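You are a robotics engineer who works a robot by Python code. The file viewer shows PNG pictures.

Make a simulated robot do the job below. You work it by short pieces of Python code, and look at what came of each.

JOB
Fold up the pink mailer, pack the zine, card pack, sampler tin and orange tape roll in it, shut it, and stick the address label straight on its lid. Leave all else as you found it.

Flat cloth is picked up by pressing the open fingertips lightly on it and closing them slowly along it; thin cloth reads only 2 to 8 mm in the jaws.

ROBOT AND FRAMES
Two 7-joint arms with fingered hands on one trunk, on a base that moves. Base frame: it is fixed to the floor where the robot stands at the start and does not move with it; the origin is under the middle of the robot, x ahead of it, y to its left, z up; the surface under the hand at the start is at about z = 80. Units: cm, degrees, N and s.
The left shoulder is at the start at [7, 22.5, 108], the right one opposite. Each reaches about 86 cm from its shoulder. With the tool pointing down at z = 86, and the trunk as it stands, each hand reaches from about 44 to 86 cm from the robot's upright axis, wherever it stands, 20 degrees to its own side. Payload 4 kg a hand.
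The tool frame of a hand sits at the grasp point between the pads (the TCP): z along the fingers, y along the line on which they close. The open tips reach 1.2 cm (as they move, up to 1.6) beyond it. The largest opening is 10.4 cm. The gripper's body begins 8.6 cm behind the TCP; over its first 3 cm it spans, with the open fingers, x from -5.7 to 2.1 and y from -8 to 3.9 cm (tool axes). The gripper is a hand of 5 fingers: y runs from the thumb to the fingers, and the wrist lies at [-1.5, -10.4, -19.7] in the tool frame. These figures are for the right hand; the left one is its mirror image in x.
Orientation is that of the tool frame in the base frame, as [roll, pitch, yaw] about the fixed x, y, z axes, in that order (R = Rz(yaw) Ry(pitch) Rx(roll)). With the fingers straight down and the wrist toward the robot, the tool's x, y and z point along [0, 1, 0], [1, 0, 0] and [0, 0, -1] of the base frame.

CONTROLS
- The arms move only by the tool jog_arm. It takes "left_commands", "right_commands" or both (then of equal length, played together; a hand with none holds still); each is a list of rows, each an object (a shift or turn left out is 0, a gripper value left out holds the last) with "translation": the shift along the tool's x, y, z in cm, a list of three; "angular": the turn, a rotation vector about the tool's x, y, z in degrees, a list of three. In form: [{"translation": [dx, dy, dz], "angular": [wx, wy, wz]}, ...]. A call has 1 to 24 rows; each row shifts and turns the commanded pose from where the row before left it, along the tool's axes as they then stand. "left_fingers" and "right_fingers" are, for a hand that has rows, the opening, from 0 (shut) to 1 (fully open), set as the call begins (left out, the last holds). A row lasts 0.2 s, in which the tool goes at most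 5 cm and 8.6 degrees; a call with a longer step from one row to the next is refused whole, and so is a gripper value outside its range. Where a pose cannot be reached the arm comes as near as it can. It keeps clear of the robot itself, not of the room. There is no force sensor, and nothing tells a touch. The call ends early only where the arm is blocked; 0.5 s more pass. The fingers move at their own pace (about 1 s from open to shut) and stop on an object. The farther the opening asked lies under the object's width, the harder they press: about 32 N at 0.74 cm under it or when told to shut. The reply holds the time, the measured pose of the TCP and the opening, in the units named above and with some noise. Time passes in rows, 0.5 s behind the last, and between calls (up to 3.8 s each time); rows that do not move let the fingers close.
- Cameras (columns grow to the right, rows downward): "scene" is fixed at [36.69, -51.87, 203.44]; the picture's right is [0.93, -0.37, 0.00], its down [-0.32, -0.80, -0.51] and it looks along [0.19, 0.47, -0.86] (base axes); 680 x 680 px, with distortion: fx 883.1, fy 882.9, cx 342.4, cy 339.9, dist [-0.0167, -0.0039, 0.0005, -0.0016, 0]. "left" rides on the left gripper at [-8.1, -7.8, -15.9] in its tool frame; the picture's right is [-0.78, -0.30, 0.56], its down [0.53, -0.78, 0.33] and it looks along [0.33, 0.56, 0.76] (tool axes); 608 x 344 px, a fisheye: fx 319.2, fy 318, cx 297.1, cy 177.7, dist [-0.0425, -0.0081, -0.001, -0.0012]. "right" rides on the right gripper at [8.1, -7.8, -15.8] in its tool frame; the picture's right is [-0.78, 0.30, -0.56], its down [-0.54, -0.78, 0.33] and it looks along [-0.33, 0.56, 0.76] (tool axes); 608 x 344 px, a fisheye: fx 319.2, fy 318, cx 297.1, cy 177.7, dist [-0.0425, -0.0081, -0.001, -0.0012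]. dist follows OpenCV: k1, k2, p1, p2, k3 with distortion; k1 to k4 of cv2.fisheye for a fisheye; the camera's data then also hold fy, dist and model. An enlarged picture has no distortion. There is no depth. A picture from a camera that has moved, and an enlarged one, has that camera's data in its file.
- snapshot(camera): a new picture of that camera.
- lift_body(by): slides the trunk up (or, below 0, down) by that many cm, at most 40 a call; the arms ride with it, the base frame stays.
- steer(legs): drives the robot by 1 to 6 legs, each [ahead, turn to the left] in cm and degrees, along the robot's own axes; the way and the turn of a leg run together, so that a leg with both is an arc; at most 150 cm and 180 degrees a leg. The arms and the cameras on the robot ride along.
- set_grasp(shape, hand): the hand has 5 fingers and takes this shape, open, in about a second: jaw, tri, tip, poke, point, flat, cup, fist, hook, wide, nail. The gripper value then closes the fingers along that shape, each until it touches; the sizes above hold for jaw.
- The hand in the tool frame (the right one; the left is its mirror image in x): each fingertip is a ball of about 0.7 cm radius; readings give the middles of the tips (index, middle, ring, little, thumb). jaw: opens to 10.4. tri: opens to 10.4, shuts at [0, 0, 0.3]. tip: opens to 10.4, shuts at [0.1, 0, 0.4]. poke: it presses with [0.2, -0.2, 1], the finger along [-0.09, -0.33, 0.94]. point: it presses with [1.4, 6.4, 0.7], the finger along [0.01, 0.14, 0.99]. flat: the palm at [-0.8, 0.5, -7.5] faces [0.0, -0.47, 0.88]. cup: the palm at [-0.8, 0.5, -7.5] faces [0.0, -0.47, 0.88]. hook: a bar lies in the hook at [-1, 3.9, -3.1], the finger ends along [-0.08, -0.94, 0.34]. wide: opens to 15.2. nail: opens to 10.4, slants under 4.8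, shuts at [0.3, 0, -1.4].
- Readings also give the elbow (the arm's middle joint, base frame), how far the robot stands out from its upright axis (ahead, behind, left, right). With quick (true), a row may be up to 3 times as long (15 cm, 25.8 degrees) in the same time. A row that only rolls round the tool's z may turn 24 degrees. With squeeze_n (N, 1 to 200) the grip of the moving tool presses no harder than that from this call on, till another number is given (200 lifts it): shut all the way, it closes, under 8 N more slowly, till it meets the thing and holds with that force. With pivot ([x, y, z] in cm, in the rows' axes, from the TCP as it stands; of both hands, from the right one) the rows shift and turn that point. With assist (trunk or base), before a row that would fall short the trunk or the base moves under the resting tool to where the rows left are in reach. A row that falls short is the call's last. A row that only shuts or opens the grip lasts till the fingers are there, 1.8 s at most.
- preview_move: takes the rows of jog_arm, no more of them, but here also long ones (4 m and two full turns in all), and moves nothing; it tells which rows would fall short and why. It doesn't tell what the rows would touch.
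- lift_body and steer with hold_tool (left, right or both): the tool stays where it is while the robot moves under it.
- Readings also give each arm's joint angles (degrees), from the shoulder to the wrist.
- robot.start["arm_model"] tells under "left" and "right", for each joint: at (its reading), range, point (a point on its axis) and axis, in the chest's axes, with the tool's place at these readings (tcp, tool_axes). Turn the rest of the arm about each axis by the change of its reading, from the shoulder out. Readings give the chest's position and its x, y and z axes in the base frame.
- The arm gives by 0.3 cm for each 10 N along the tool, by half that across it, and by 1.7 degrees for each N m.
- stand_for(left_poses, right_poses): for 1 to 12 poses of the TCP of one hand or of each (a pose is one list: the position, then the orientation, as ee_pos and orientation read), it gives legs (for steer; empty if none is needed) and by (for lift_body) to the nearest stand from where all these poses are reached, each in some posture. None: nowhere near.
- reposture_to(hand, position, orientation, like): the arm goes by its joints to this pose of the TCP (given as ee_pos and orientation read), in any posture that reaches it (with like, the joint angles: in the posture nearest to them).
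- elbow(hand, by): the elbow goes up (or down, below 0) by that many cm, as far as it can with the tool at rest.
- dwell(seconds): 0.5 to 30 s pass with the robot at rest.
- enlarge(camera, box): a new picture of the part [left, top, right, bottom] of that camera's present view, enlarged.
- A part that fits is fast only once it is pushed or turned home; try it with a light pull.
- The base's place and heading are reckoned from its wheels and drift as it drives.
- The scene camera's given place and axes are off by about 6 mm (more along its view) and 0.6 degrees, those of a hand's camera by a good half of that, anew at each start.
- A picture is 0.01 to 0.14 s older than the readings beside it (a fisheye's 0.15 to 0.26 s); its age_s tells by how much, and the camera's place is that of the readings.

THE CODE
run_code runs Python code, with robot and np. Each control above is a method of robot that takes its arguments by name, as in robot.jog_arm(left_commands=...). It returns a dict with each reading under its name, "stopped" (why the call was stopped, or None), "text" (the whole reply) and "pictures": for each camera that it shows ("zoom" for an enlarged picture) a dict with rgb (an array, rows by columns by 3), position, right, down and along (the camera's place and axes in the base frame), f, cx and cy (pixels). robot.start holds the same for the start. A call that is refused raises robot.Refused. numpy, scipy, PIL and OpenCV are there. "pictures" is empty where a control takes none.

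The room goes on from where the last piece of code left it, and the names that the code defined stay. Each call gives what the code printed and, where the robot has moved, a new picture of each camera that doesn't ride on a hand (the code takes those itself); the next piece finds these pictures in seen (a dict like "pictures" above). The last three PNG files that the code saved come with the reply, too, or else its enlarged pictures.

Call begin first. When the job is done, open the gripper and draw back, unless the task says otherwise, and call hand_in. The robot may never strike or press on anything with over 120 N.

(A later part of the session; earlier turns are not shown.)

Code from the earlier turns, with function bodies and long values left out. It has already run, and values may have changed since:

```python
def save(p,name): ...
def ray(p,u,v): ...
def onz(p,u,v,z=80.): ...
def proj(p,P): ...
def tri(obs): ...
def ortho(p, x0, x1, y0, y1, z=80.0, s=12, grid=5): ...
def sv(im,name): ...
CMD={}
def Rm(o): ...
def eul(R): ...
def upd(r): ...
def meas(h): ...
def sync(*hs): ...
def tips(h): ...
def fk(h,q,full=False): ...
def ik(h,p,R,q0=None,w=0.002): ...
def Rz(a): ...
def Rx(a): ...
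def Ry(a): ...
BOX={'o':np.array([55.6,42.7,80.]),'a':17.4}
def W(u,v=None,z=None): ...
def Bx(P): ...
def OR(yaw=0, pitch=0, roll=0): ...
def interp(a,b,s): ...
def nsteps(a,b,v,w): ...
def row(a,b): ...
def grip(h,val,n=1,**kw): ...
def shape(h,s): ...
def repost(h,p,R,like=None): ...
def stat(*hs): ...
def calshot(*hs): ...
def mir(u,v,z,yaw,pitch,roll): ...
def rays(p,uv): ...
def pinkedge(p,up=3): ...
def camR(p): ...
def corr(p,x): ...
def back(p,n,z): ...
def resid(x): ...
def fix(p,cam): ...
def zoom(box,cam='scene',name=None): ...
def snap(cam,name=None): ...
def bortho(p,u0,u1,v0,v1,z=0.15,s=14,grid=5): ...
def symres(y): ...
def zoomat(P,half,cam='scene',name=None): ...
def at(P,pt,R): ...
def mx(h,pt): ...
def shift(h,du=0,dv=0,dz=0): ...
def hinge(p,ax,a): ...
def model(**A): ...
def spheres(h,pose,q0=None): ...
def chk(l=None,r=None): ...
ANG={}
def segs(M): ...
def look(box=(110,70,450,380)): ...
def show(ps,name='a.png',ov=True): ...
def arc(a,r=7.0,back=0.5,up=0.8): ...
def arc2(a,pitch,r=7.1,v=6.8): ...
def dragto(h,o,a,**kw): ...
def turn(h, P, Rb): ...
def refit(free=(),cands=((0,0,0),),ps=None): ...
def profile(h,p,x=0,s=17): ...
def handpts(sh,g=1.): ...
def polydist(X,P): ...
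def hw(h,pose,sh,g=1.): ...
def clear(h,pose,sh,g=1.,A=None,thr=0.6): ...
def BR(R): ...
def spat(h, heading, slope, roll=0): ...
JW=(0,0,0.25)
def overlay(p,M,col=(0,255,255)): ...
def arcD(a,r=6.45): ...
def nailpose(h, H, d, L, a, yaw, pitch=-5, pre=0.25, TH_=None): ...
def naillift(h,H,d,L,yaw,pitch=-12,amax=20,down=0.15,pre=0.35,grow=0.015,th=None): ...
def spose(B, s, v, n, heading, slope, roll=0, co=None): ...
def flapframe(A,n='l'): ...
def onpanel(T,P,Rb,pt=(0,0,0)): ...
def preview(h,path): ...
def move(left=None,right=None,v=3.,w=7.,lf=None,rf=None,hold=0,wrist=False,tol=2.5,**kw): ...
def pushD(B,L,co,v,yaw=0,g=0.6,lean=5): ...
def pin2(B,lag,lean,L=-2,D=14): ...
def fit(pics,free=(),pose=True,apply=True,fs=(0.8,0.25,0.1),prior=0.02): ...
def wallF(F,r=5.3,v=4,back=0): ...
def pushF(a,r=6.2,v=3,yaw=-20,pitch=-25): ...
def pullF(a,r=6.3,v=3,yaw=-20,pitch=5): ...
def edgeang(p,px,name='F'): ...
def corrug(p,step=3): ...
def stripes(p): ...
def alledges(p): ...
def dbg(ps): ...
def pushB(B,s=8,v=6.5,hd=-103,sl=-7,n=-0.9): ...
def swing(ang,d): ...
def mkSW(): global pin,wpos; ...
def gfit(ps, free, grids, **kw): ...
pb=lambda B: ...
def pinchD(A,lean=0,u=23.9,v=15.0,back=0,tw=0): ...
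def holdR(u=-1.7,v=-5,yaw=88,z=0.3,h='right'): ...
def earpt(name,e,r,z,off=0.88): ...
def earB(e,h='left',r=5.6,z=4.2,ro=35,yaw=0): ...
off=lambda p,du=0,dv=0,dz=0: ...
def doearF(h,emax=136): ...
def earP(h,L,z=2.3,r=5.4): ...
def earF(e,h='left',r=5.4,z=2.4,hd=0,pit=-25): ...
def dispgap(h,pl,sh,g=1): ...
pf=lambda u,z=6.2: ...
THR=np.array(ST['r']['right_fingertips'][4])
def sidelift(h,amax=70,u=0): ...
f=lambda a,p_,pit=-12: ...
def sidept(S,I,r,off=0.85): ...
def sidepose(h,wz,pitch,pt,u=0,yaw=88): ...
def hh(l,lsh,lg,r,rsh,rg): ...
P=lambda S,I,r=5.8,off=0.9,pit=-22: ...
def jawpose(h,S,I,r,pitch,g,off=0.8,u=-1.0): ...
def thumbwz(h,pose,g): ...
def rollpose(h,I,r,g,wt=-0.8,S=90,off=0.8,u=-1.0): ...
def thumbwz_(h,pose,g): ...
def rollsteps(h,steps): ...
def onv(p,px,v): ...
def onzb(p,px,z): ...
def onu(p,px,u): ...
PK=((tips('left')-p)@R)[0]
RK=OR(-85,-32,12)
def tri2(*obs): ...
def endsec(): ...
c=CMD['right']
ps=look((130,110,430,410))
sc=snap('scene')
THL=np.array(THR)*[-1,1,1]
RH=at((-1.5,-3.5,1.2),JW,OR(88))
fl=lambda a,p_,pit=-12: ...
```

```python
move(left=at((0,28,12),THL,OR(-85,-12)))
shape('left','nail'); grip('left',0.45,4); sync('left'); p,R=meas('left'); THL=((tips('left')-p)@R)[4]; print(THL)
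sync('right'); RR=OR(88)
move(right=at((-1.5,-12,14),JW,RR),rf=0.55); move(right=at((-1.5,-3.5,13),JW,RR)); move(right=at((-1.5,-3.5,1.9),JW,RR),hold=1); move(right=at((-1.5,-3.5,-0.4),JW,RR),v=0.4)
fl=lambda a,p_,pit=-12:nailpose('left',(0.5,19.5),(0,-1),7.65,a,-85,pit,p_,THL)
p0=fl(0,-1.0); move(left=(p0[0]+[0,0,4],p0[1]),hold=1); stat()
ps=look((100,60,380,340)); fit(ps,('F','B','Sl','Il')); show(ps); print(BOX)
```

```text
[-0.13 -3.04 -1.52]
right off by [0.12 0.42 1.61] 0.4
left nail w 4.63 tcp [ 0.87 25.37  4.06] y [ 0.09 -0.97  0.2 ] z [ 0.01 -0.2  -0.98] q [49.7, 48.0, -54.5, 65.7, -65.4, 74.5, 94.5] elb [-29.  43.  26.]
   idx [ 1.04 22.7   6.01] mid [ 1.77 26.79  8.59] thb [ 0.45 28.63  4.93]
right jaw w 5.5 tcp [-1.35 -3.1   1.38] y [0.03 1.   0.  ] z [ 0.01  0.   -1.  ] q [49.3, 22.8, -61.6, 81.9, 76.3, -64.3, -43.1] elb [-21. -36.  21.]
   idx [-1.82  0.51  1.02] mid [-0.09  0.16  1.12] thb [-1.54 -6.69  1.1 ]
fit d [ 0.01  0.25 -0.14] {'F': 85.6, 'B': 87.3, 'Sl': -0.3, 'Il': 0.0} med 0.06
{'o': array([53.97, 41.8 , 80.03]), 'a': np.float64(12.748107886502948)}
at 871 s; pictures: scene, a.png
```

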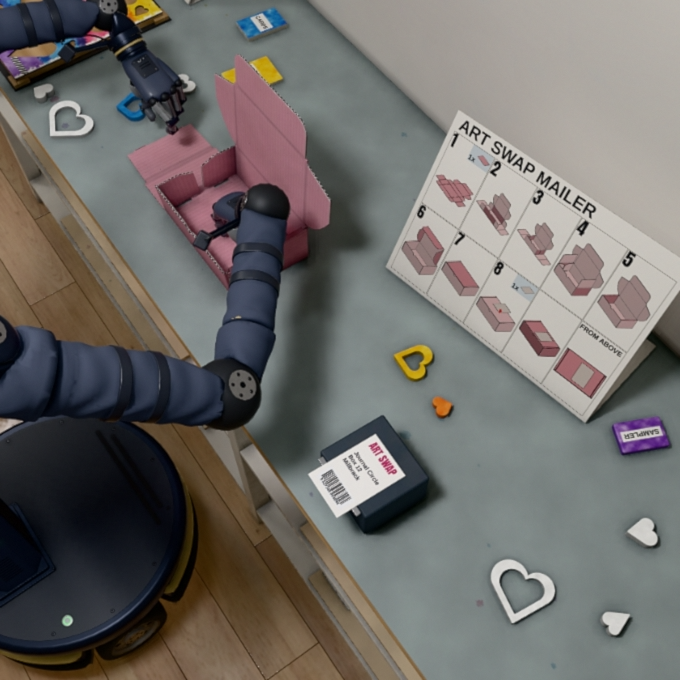

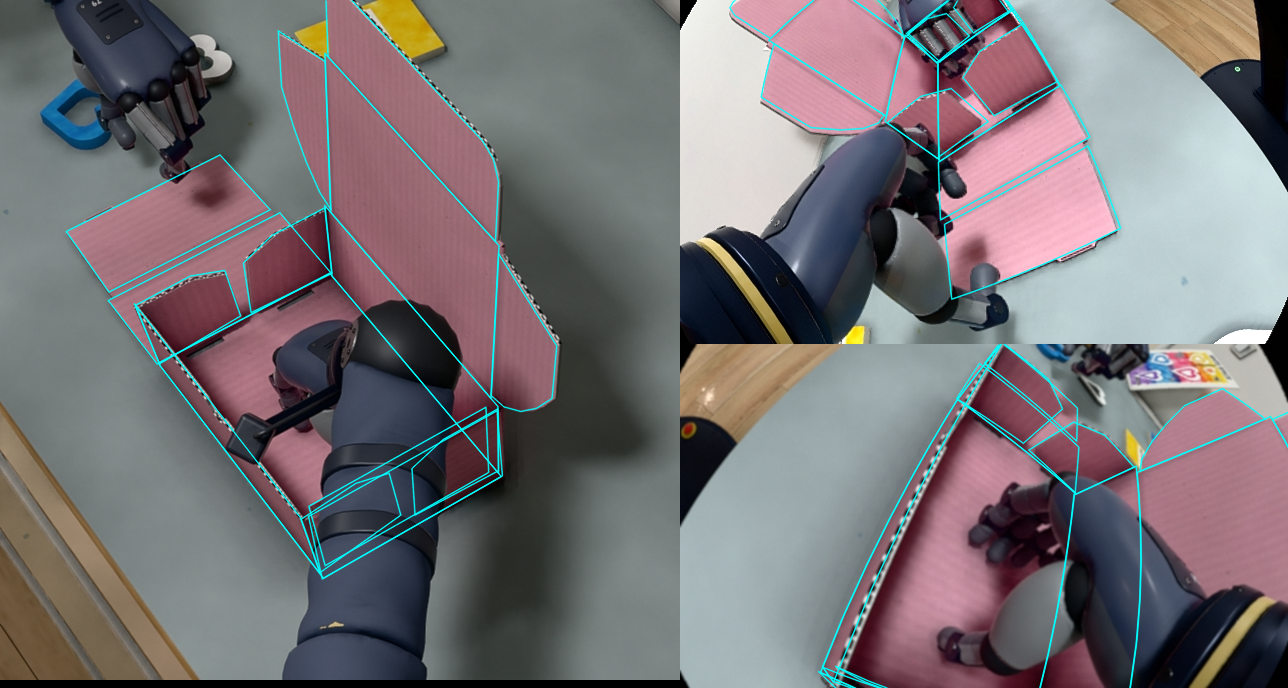

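```python
p0=fl(0,-0.9); move(left=(p0[0]+[0,0,0.8],p0[1]),hold=1); stat('left')
dn=np.array([0,0,0.2])
path=[(p0[0]-dn,p0[1]),(fl(0,0.45)[0]-dn,p0[1])]+[(fl(a,0.45+0.025*a)[0]-[0,0,0.12],p0[1]) for a in [1.5,4,8,12,16]]
move(left=path,v=0.3); stat()
a=zoomat(W(0,26,1),110,'left','a.png'); ps=look((100,60,380,340)); fit(ps,('Sl','Il')); show(ps,'b.png'); print(BOX)
```

```text
left nail w 4.63 tcp [ 0.99 25.23  0.86] y [ 0.09 -0.97  0.2 ] z [ 0.01 -0.2  -0.98] q [48.1, 45.6, -54.9, 60.9, -65.5, 73.6, 90.0] elb [-29.  42.  25.]
   idx [ 1.17 22.57  2.81] mid [ 1.89 26.65  5.39] thb [ 0.58 28.49  1.73]
left off by [0.12 0.51 0.35] 0.1
left nail w 4.63 tcp [ 1.02 23.9   1.9 ] y [ 0.09 -0.97  0.21] z [ 0.01 -0.21 -0.98] q [48.8, 45.5, -55.4, 63.5, -66.2, 72.9, 93.0] elb [-29.  42.  25.]
   idx [ 1.2  21.24  3.85] mid [ 1.93 25.33  6.43] thb [ 0.63 27.29  2.6 ]
right jaw w 5.58 tcp [-1.35 -3.23  1.51] y [0.03 1.   0.01] z [ 0.01  0.   -1.  ] q [49.3, 22.8, -61.5, 81.9, 76.4, -64.2, -43.3] elb [-21. -37.  21.]
   idx [-1.79  0.23  1.13] mid [-0.14  0.15  1.19] thb [-1.52 -6.89  1.17]
fit d [ 0.05 -0.13  0.18] {'Sl': 2.0, 'Il': 9.7} med 0.08
{'o': array([54.04, 41.69, 80.03]), 'a': np.float64(12.931220164765348)}
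at 876 s; pictures: scene, a.png, b.png
```

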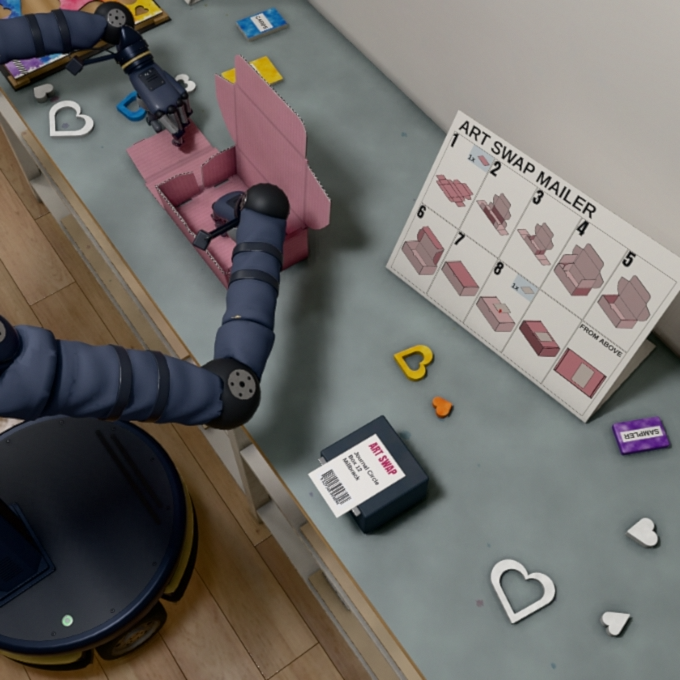

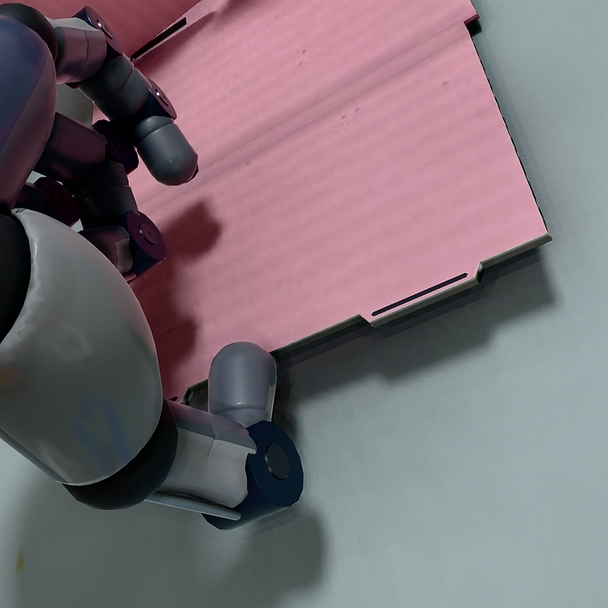

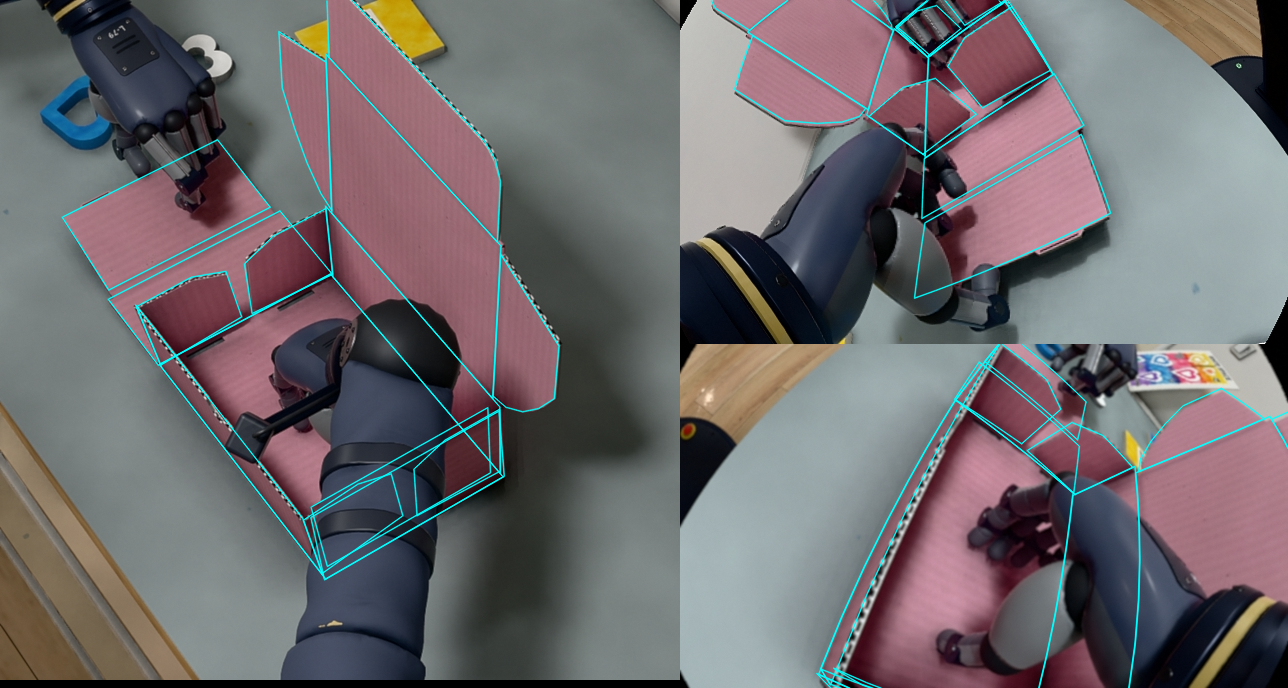

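```python
path=[fl(a,0.65-0.4*(a-16)/59,-12+min(14,(a-16)*0.4)) for a in range(20,76,5)]
move(left=path,v=0.5); stat('left')
zz=zoomat(W(-7,20,1),60,'left','c.png')
move(left=[fl(66,0.0,0),fl(57,-0.15,-3),fl(48,-0.5,-6),fl(40,-1.2,-10),fl(35,-2.2,-12)],v=1.)
ps=look((100,60,380,340)); gfit(ps,('Sl','Il'),(range(0,41,10),range(0,81,10))); show(ps); print(BOX)
```

```text
left nail w 4.65 tcp [ 0.93 18.93  6.57] y [ 0.09 -1.   -0.03] z [ 0.01  0.03 -1.  ] q [57.4, 45.6, -62.7, 80.2, -81.5, 70.3, 117.1] elb [-26.  42.  28.]
   idx [ 1.11 15.89  7.84] mid [ 1.85 19.26 11.31] thb [ 0.56 22.01  8.11]
fit d [-0.02 -0.02 -0.08] {'Sl': 1.0, 'Il': 10.0} med 0.06
{'o': array([54.03, 41.67, 80.03]), 'a': np.float64(12.849429703370554)}
at 884 s; pictures: scene, c.png, a.png
```

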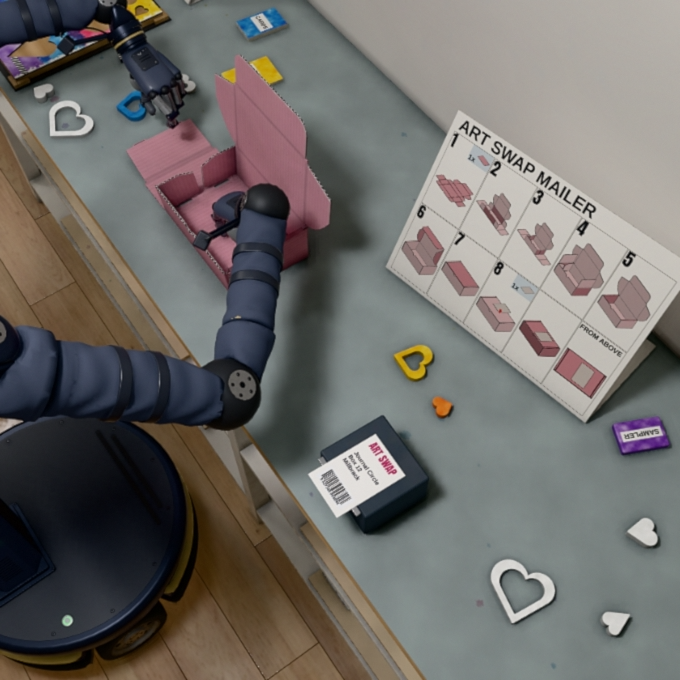

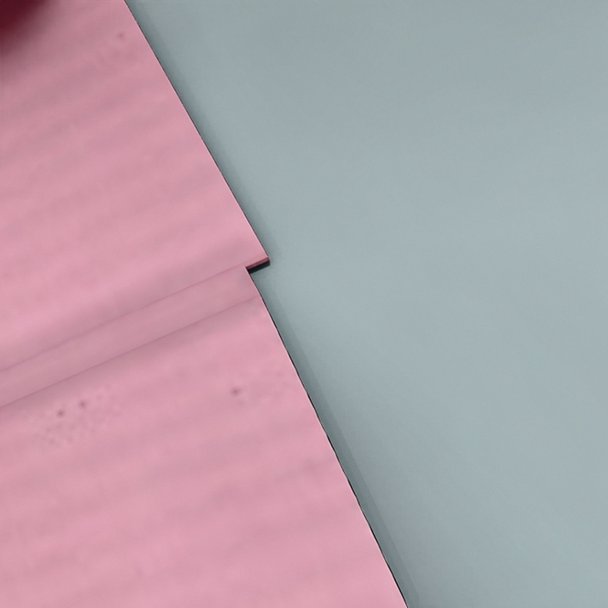

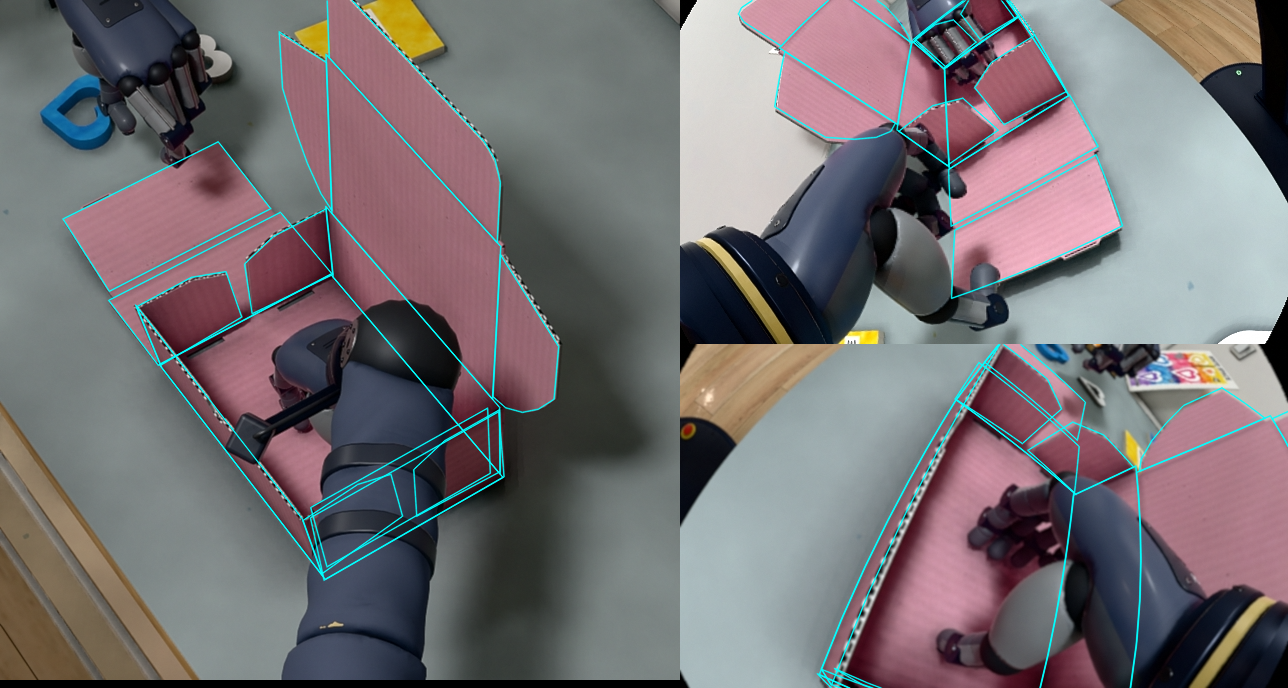

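```python
h='left'
PL=lambda S,I,r=5.8,off=0.85,pit=-18:sidepose('left',sidept(S,I,r,off),pit,THL,u=0.3)
print(sidept(1,10,7.3,0),sidept(1,10,5.8,0))
a1=sidepose(h,(-16.7,3),-14,THL,0.3); a2=sidepose(h,(-16.7,0.7),-14,THL,0.3); a3=sidepose(h,(-15.0,0.7),-14,THL,0.3); a4=sidepose(h,(-13.8,1.0),-15,THL,0.3)
move(left=[a1,a2],v=1,hold=1); stat('left'); move(left=[a3,a4],v=0.3); zoomat(W(0,26,1),110,'left','c.png')
move(left=[PL(5,22),PL(15,32),PL(30,36)],v=0.7); stat('left')
ps=look((100,60,380,340)); gfit(ps,('Sl','Il'),(range(0,51,8),range(0,81,10))); show(ps); print(BOX)
```

```text
[-15.36   1.7 ] [-13.89   1.41]
left nail w 4.65 tcp [ 0.72 25.1   0.25] y [ 0.03 -0.97  0.24] z [ 0.01 -0.24 -0.97] q [48.1, 43.7, -54.7, 56.8, -63.7, 76.4, 84.5] elb [-28.  41.  24.]
   idx [ 0.73 22.51  2.3 ] mid [ 1.65 26.65  4.74] thb [ 0.57 28.52  1.02]
left nail w 4.66 tcp [ 0.66 18.43  9.05] y [ 0.04 -0.95  0.31] z [ 0.01 -0.31 -0.95] q [51.5, 46.7, -53.9, 74.1, -62.3, 72.9, 100.7] elb [-28.  42.  26.]
   idx [ 0.67 15.98 11.27] mid [ 1.57 20.27 13.43] thb [ 0.43 21.78  9.45]
fit d [ 0.01 -0.01  0.04] {'Sl': 29.6, 'Il': 34.5} med 0.06
{'o': array([54.04, 41.66, 80.03]), 'a': np.float64(12.888471989361427)}
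at 892 s; pictures: scene, c.png, a.png
```

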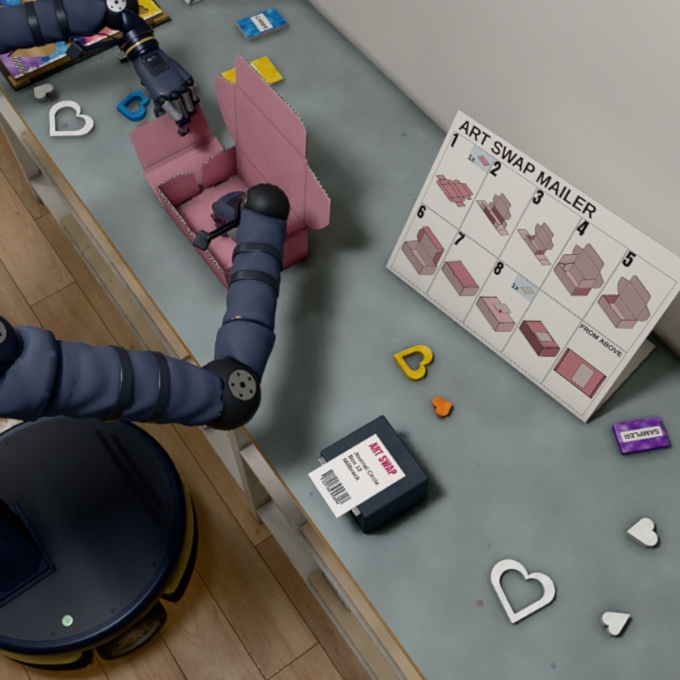

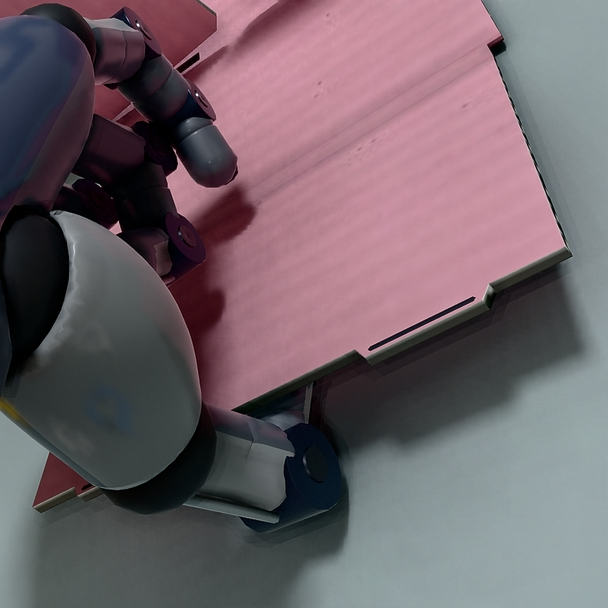

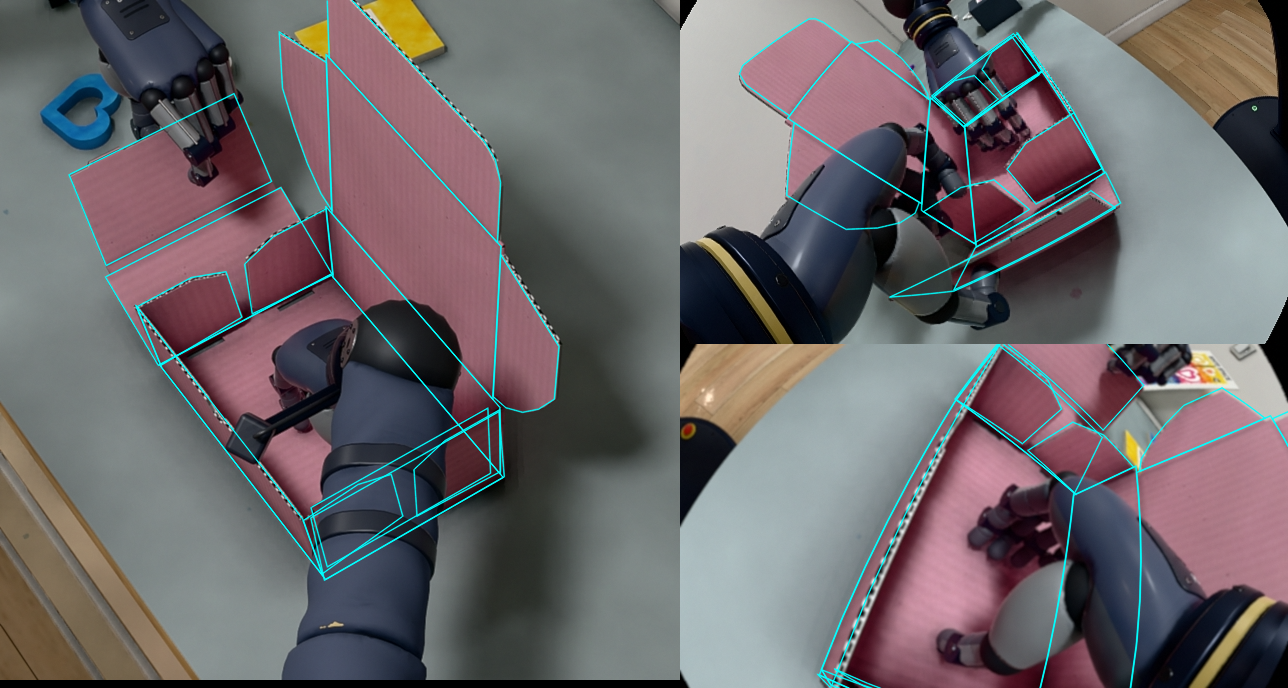

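```python
RHm=meas('right')
for S,I in [(90,45),(91,60),(91,70)]: print(hh(PL(S,I,5.8),'nail',0.45,RHm,'jaw',0.55),clear('left',PL(S,I,5.8),'nail',0.45,dict(ANG,Sl=S,Il=I),thr=0.4))
move(left=[PL(45,38),PL(60,39),PL(75,40),PL(88,41),PL(92,45),PL(92,58,5.9,pit=-22)],v=0.8); stat('left')
zz=zoomat(W(-7,11.3,7.8),50,'left','c.png'); ps=look((100,60,380,340)); ANG.update(Sl=90,Il=60); show(ps,'b.png')
move(left=[PL(85,52),PL(72,42,5.7),PL(60,32,5.5),PL(52,26,5.3,off=1.3),PL(48,22,5.0,off=3)],v=1.2); stat('left')
ps=look((100,60,380,340)); gfit(ps,('Sl','Il'),(range(20,81,8),range(0,71,10))); show(ps); print(BOX)
```

```text
3.4 {'Il:thbT': -0.1}
1.7 {'Il:thbT': -0.1}
0.6 {'Il:thb': 0.3, 'Il:thbT': -0.1}
left off by [0.2  0.02 0.37] 0.1
left nail w 4.68 tcp [ 0.75  2.98 11.98] y [ 0.03 -0.93  0.37] z [ 0.01 -0.37 -0.93] q [54.5, 35.1, -58.4, 82.5, -69.3, 60.5, 116.7] elb [-24.  37.  25.]
   idx [ 0.74  0.69 14.36] mid [ 1.64  5.13 16.22] thb [ 0.56  6.49 12.12]
left nail w 4.64 tcp [ 0.58 18.38  9.63] y [ 0.03 -0.95  0.31] z [ 0.01 -0.31 -0.95] q [52.0, 47.2, -54.5, 74.9, -61.7, 72.6, 101.3] elb [-28.  43.  27.]
   idx [ 0.59 15.94 11.86] mid [ 1.51 20.25 13.99] thb [ 0.39 21.76  9.99]
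fit d [ 0.01  0.01 -0.05] {'Sl': 42.1, 'Il': 23.0} med 0.06
{'o': array([54.04, 41.67, 80.03]), 'a': np.float64(12.834381683732268)}
at 900 s; pictures: scene, c.png, b.png, a.png
```

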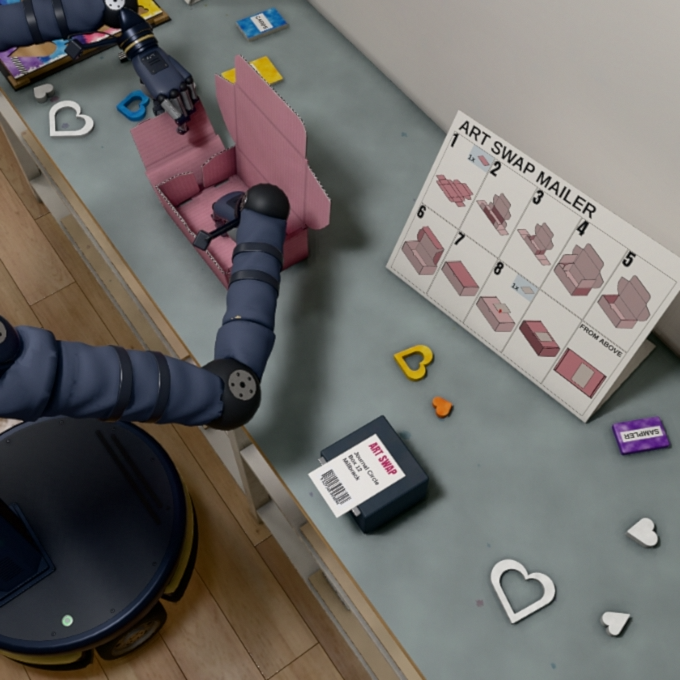

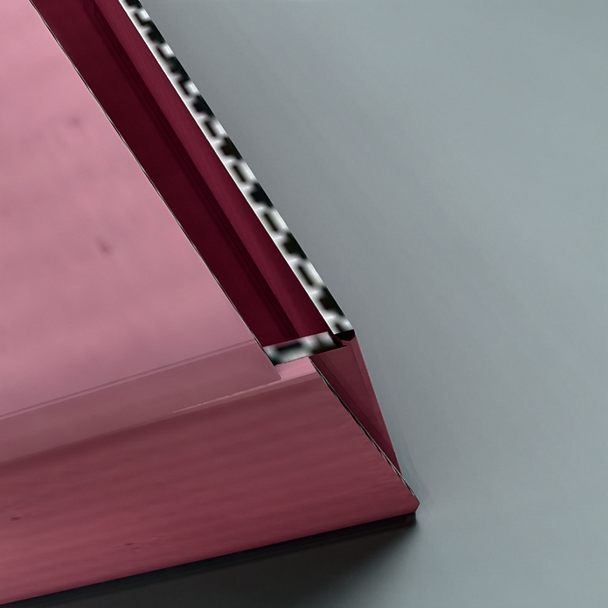

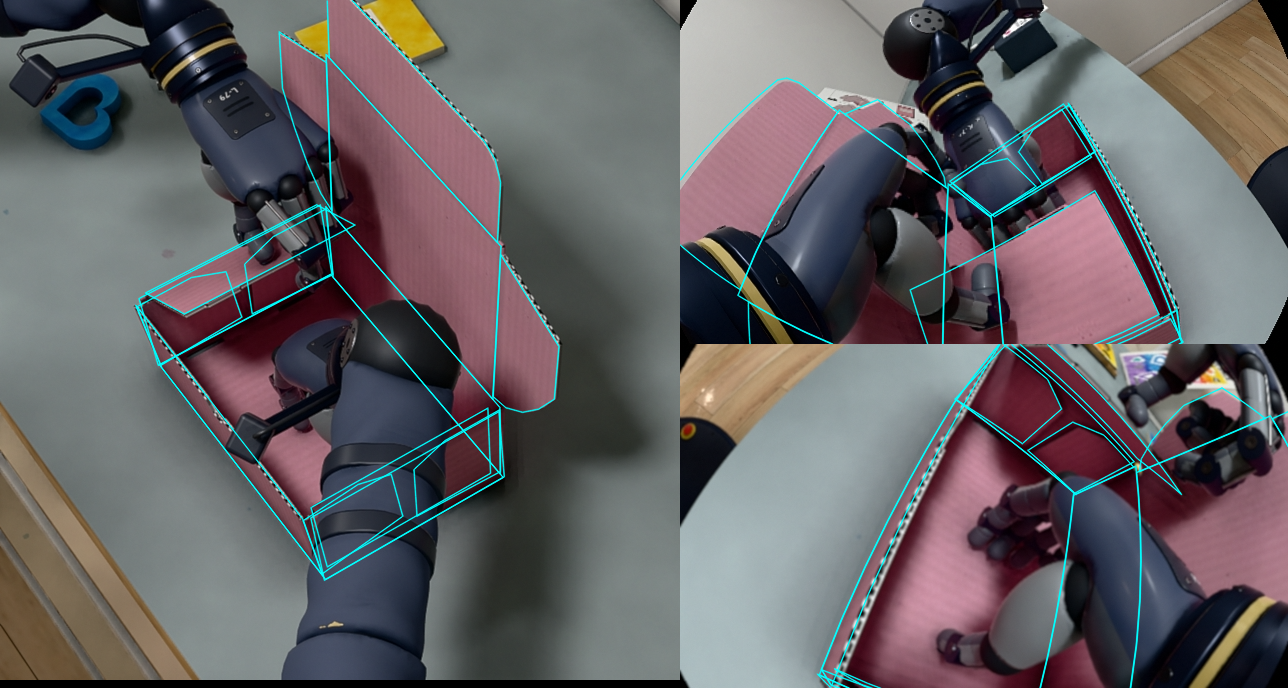

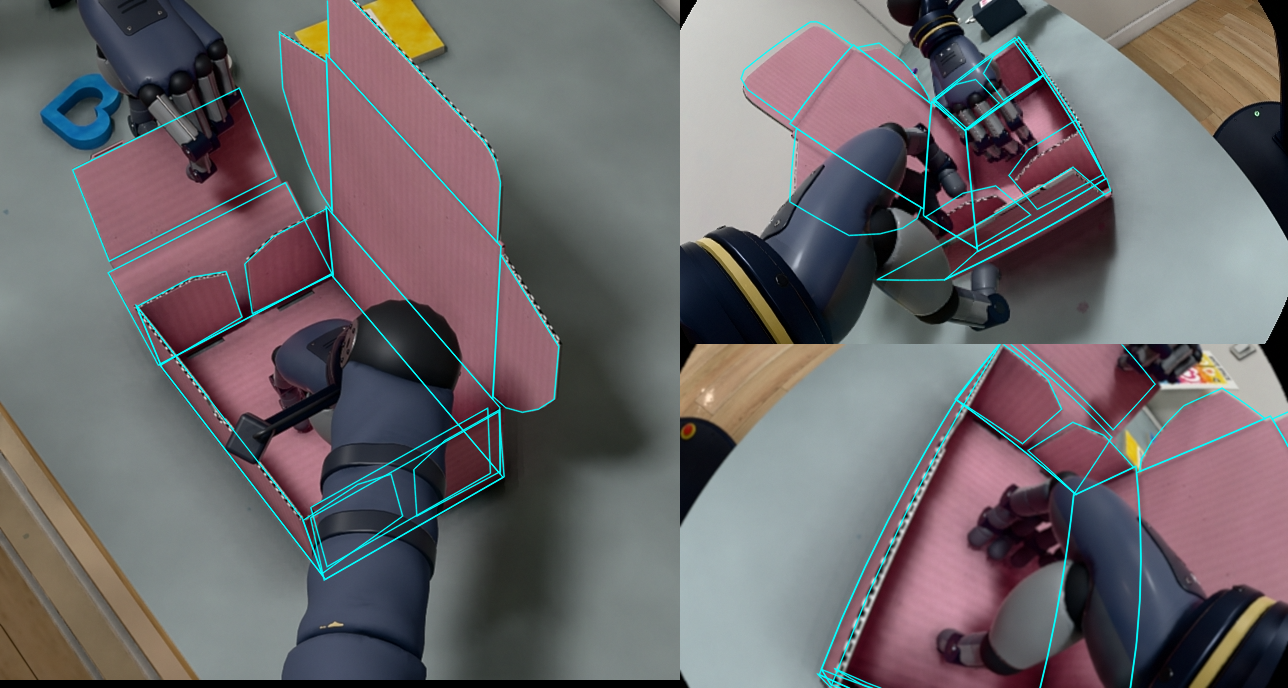

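```python
c=CMD['left']; move(left=[off(c,0,6,0),off(c,0,7,8)],v=2)
move(right=at((-1.3,-3.2,2.5),JW,RR)); sync('right'); move(right=at((-1.0,-4.8,2.2),JW,RR),rf=0.3,hold=3); move(right=at((-1.0,-4.8,0.3),JW,RR),v=0.5)
shape('left','jaw'); grip('left',0.6,4); sync('left'); stat()
ps=look((100,60,380,340)); fit(ps,('Sl','Il')); RHm=meas('right')
for S,I,r,pit,o_ in [(42,23,6.2,-33,3),(42,23,6.2,-33,1.5),(55,36,5.8,-33,1.1),(70,42,5.4,-33,0.9),(88,48,5.1,-35,0.8),(90,70,5.0,-35,0.8),(90,90,5.1,-33,0.8)]:
    pp=jawpose('left',S,I,r,pit,0.6,o_); print(S,I,thumbwz('left',pp,0.6),clear('left',pp,'jaw',0.6,dict(ANG,Sl=S,Il=I),thr=0.3),hh(pp,'jaw',0.6,RHm,'jaw',0.3)); chk(pp,RHm)
```

```text
right off by [0.01 0.14 0.81] 0.2
left jaw w 6.28 tcp [ 0.68 25.36 17.66] y [ 0.04 -0.95  0.31] z [ 0.01 -0.31 -0.95] q [59.1, 53.2, -51.4, 71.8, -57.4, 84.0, 102.2] elb [-29.  45.  30.]
   idx [ 0.2  21.6  18.41] mid [ 1.94 21.68 18.43] thb [ 0.56 29.01 16.16]
right jaw w 3.23 tcp [-0.93 -4.74  1.48] y [ 0.03  1.   -0.  ] z [ 0. -0. -1.] q [49.1, 24.2, -60.5, 81.8, 77.3, -65.2, -44.7] elb [-22. -37.  21.]
   idx [-1.43 -2.43  1.03] mid [ 0.21 -2.47  1.04] thb [-1.1  -7.1   1.29]
fit d [-0.05 -0.04  0.07] {'Sl': 53.0, 'Il': 7.2} med 0.06
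42 23 [-17.84   6.02] {} 21.8
gap 29.4 (5, 5) | L [ 45  49 -46  58 -47  86  82] 0.0 low 10.3 | R [ 49  24 -60  82  77 -65 -45] 0.0 low 6.5
42 23 [-16.48   6.65] {'Il:mid': -0.1, 'Il:rng': 0.2} 20.6
gap 28.2 (5, 5) | L [ 44  50 -46  62 -47  84  84] 0.0 low 10.9 | R [ 49  24 -60  82  77 -65 -45] 0.0 low 6.5
55 36 [-12.01   8.72] {'Il:idxT': 0.2, 'Il:mid': 0.1, 'Il:midT': 0.2} 17.0
gap 24.4 (5, 5) | L [ 44  50 -47  71 -47  77  90] 0.0 low 13.0 | R [ 49  24 -60  82  77 -65 -45] 0.0 low 6.5
70 42 [-7.87  9.18] {'Il:idxT': 0.0, 'Il:mid': 0.3, 'Il:midT': 0.0} 13.3
gap 20.6 (5, 5) | L [ 44  48 -48  76 -49  72  94] 0.0 low 13.4 | R [ 49  24 -60  82  77 -65 -45] 0.0 low 6.5
88 48 [-3.25  8.12] {'Il:idxT': -0.1, 'Il:midT': -0.1} 8.8
gap 16.3 (5, 5) | L [ 43  44 -48  78 -51  67  95] 0.0 low 12.3 | R [ 49  24 -60  82  77 -65 -45] 0.0 low 6.5
90 70 [-1.54  6.39] {'Il:idxT': -0.1, 'Il:midT': -0.1} 6.6
gap 14.1 (5, 5) | L [ 42  42 -49  78 -52  66  95] 0.0 low 10.5 | R [ 49  24 -60  82  77 -65 -45] 0.0 low 6.5
90 90 [-0.91  4.88] {'Sl:thbT': 0.0, 'Il:idxT': -0.1, 'Il:midT': -0.1, 'Il:rngT': 0.2} 5.3
gap 12.6 (5, 5) | L [ 42  41 -51  77 -54  64  95] 0.0 low 9.1 | R [ 49  24 -60  82  77 -65 -45] 0.0 low 6.5
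at 908 s; pictures: scene, 1239_zoom.png
```

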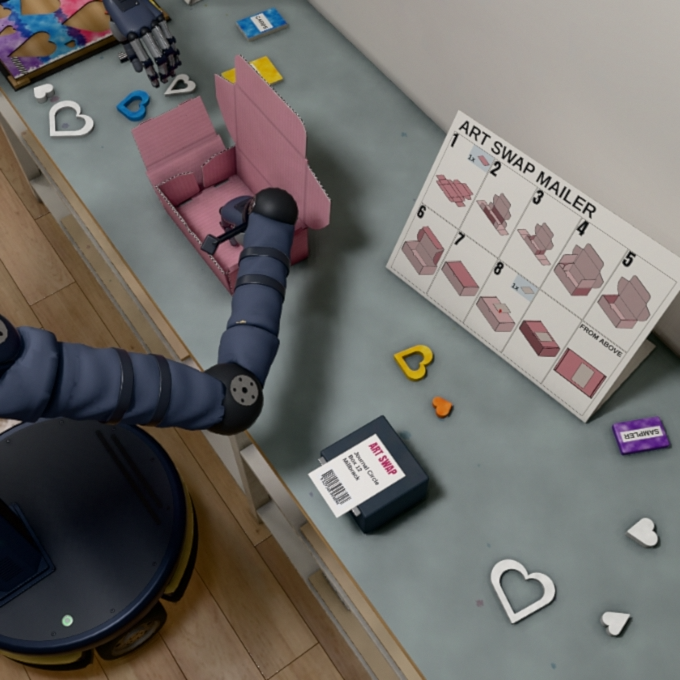

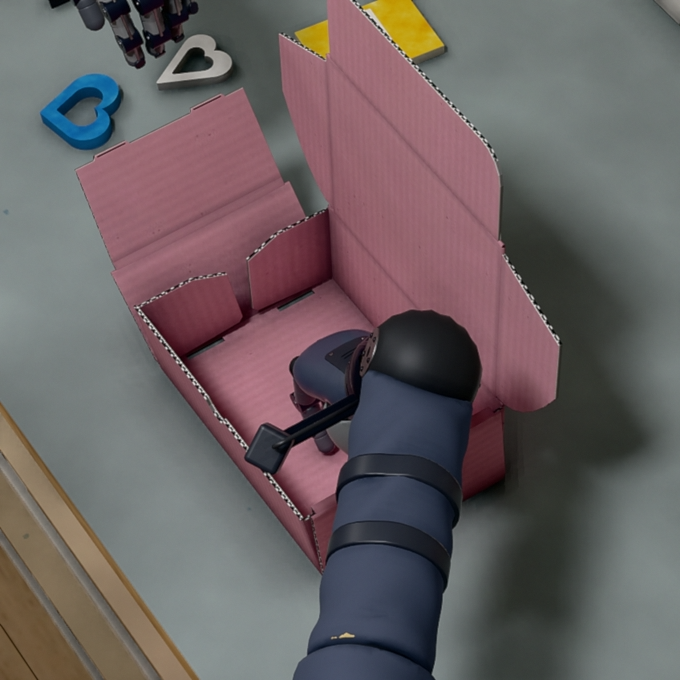

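```python
h='left'; ANG.update(Sl=45,Il=20)
a0=jawpose(h,42,23,6.2,-30,0.6,3.2)
move(left=[off(a0,0,0.5,6),a0],v=2)
path=[jawpose(h,42,23,6.2,-30,0.6,1.5),jawpose(h,55,36,5.8,-32,0.6,1.1),jawpose(h,70,42,5.4,-33,0.6,0.9),jawpose(h,88,48,5.1,-35,0.6),jawpose(h,90,70,5.1,-35,0.6),rollpose(h,90,5.2,0.6,wt=-0.85)[0]]
move(left=path,v=0.9); stat('left')
ANG.update(Sl=90,Il=90); zz=zoomat(W(-7,11.3,7.8),40,'left','c.png'); ps=look((100,60,380,340)); show(ps)
```

```text
left jaw w 6.35 tcp [-1.12  9.27  7.13] y [ 0.03 -0.85  0.53] z [ 0.02 -0.53 -0.85] q [43.5, 41.4, -53.4, 77.4, -53.2, 62.8, 94.6] elb [-29.  40.  22.]
   idx [-1.63  5.77  8.87] mid [0.03 5.77 8.83] thb [-1.21 12.45  4.79]
at 915 s; pictures: scene, c.png, a.png
```

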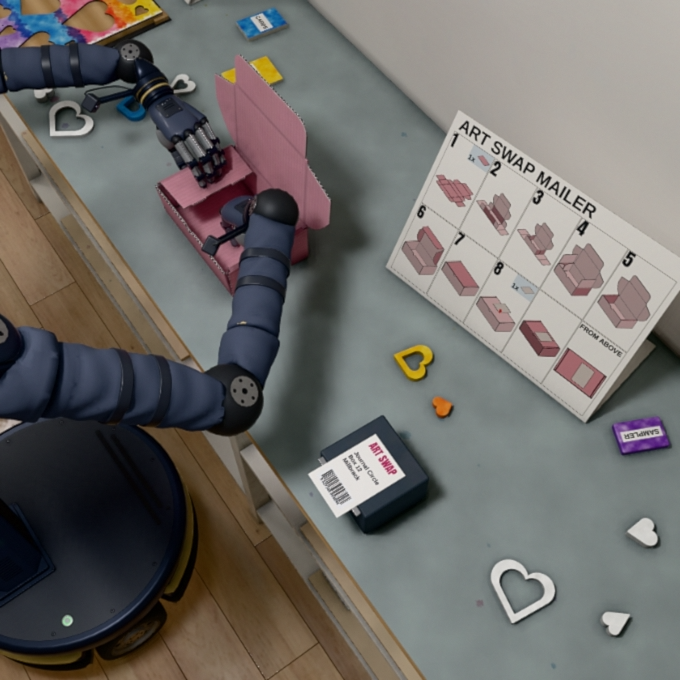

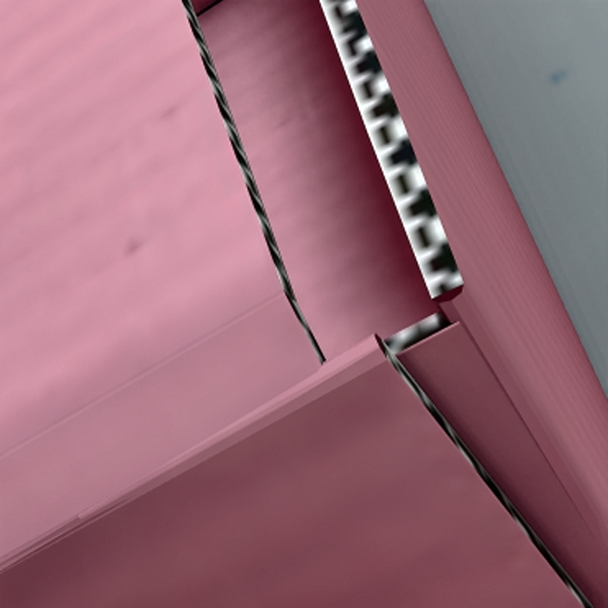

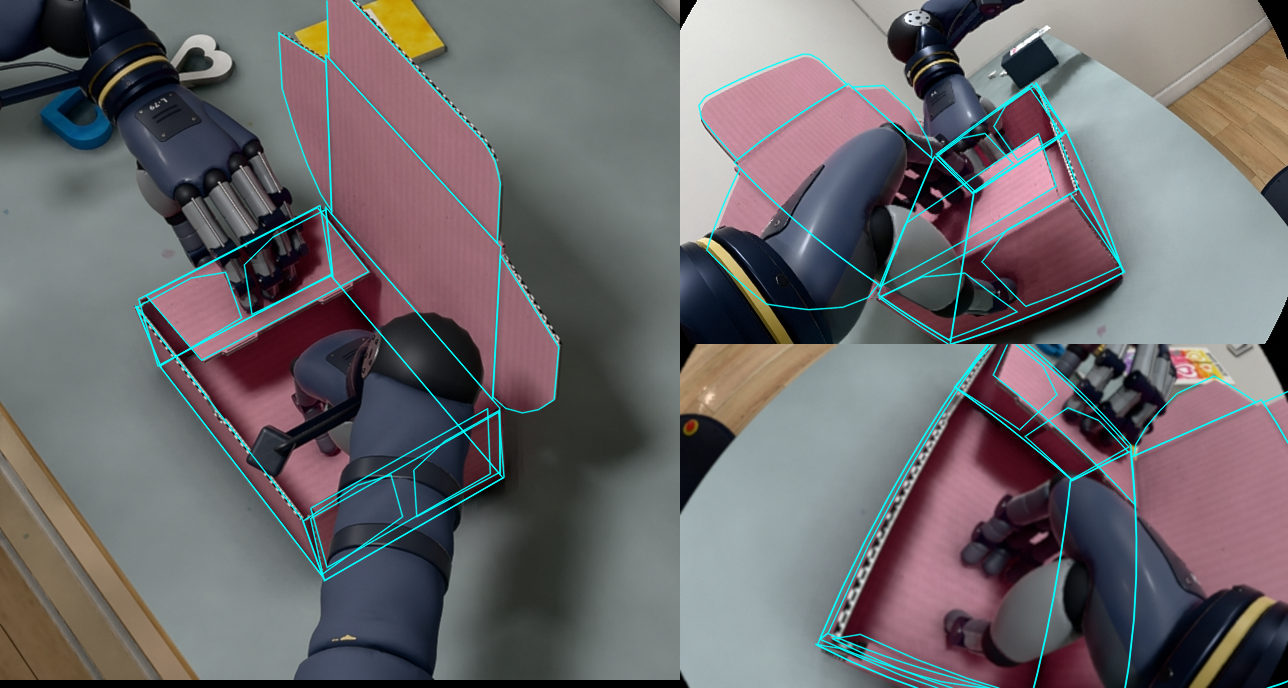

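```python
move(left=[rollpose(h,100,5.25,0.6)[0],rollpose(h,112,5.3,0.6)[0]],v=0.6,w=4)
rollsteps(h,[(124,5.35,0.53),(134,5.4,0.46),(144,5.4,0.39),(154,5.4,0.31)])
zz=zoomat(W(-7,11.3,7.8),40,'left','c.png'); z2=zoomat(W(-2,10.5,1.5),70,'right','b.png'); z3=zoomat(W(0,9,4),45,'scene','a.png')
```

```text
124 -26 idx [-1.4   6.04  5.53] thb [-0.99 12.33  2.65]
134 -20 idx [-1.57  6.41  4.75] thb [-1.1  12.19  2.76]
144 -17 idx [-1.57  7.11  3.76] thb [-1.2  12.41  2.34]
left off by [ 0.2   0.35 -0.15] 0.4
154 -14 idx [-1.45  8.87  3.04] thb [-1.04 12.21  2.39]
at 923 s; pictures: scene, c.png, b.png, a.png
```

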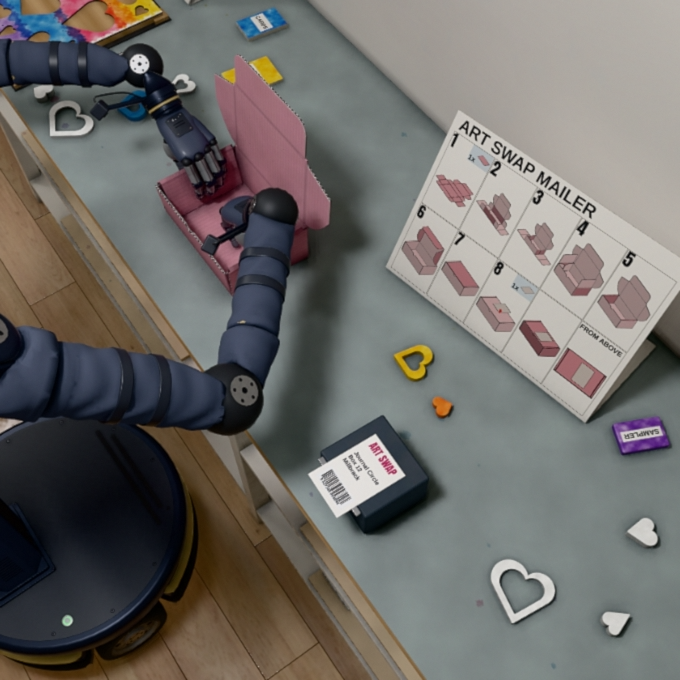

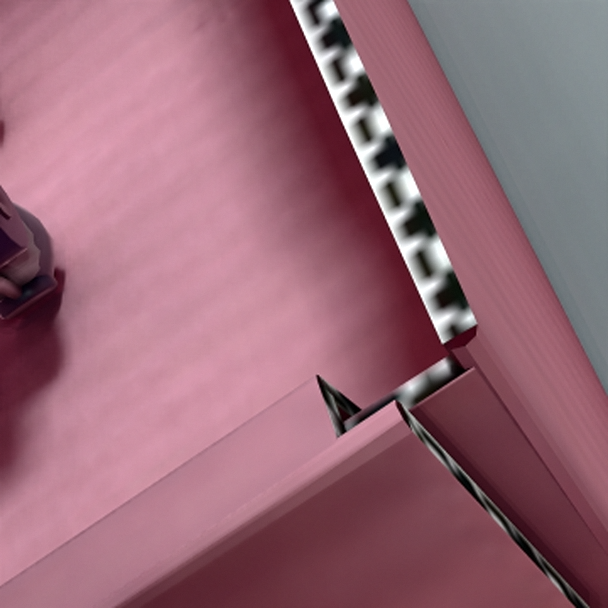

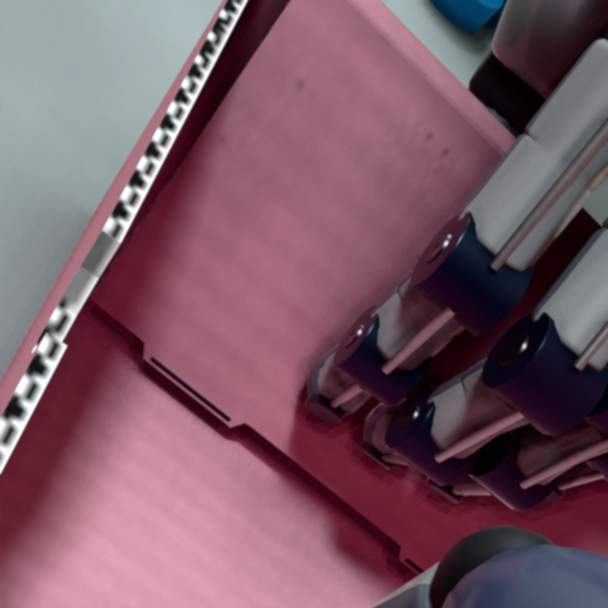

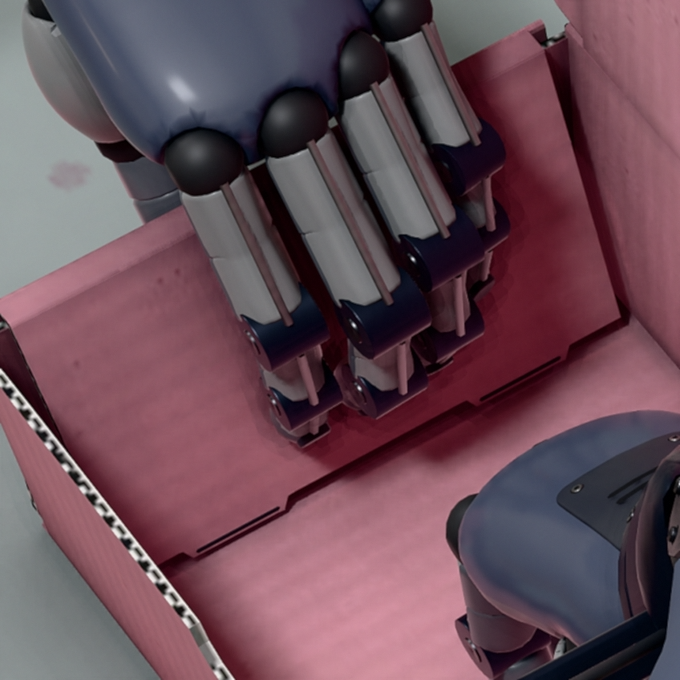

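```python
pp=sidepose(h,(0.9,2.4),-8,(0,0,0.3),-1.0); move(left=pp,v=0.4,w=3,lf=0.2,hold=1)
pp=sidepose(h,(0.45,2.3),-4,(0,0,0.3),-1.0); move(left=pp,v=0.4,w=3,lf=0.0,hold=4,squeeze_n=25); stat('left')
z3=zoomat(W(0,10,2),40,'scene','a.png')
grip('left',0.35,4); stat('left'); z3=zoomat(W(0,10,2),40,'scene','b.png'); z2=zoomat(W(-3,10.9,0.5),50,'right','c.png')
```

```text
left off by [ 0.03 -0.53  0.29] 1.0
left jaw w 1.86 tcp [-0.97 10.69  2.89] y [ 0.03 -1.    0.09] z [ 0.01 -0.09 -1.  ] q [54.7, 40.7, -67.8, 82.5, -78.9, 61.0, 116.5] elb [-26.  40.  26.]
   idx [-1.5   9.    2.77] mid [0.41 9.02 2.78] thb [-1.01 12.11  2.62]
left jaw w 3.78 tcp [-1.05 11.2   2.48] y [ 0.03 -1.    0.07] z [ 0.01 -0.07 -1.  ] q [54.7, 41.0, -68.2, 82.7, -79.6, 61.0, 117.0] elb [-26.  40.  26.]
   idx [-1.55  8.68  2.28] mid [0.08 8.73 2.21] thb [-1.1  13.71  2.1 ]
at 928 s; pictures: scene, a.png, b.png, c.png
```

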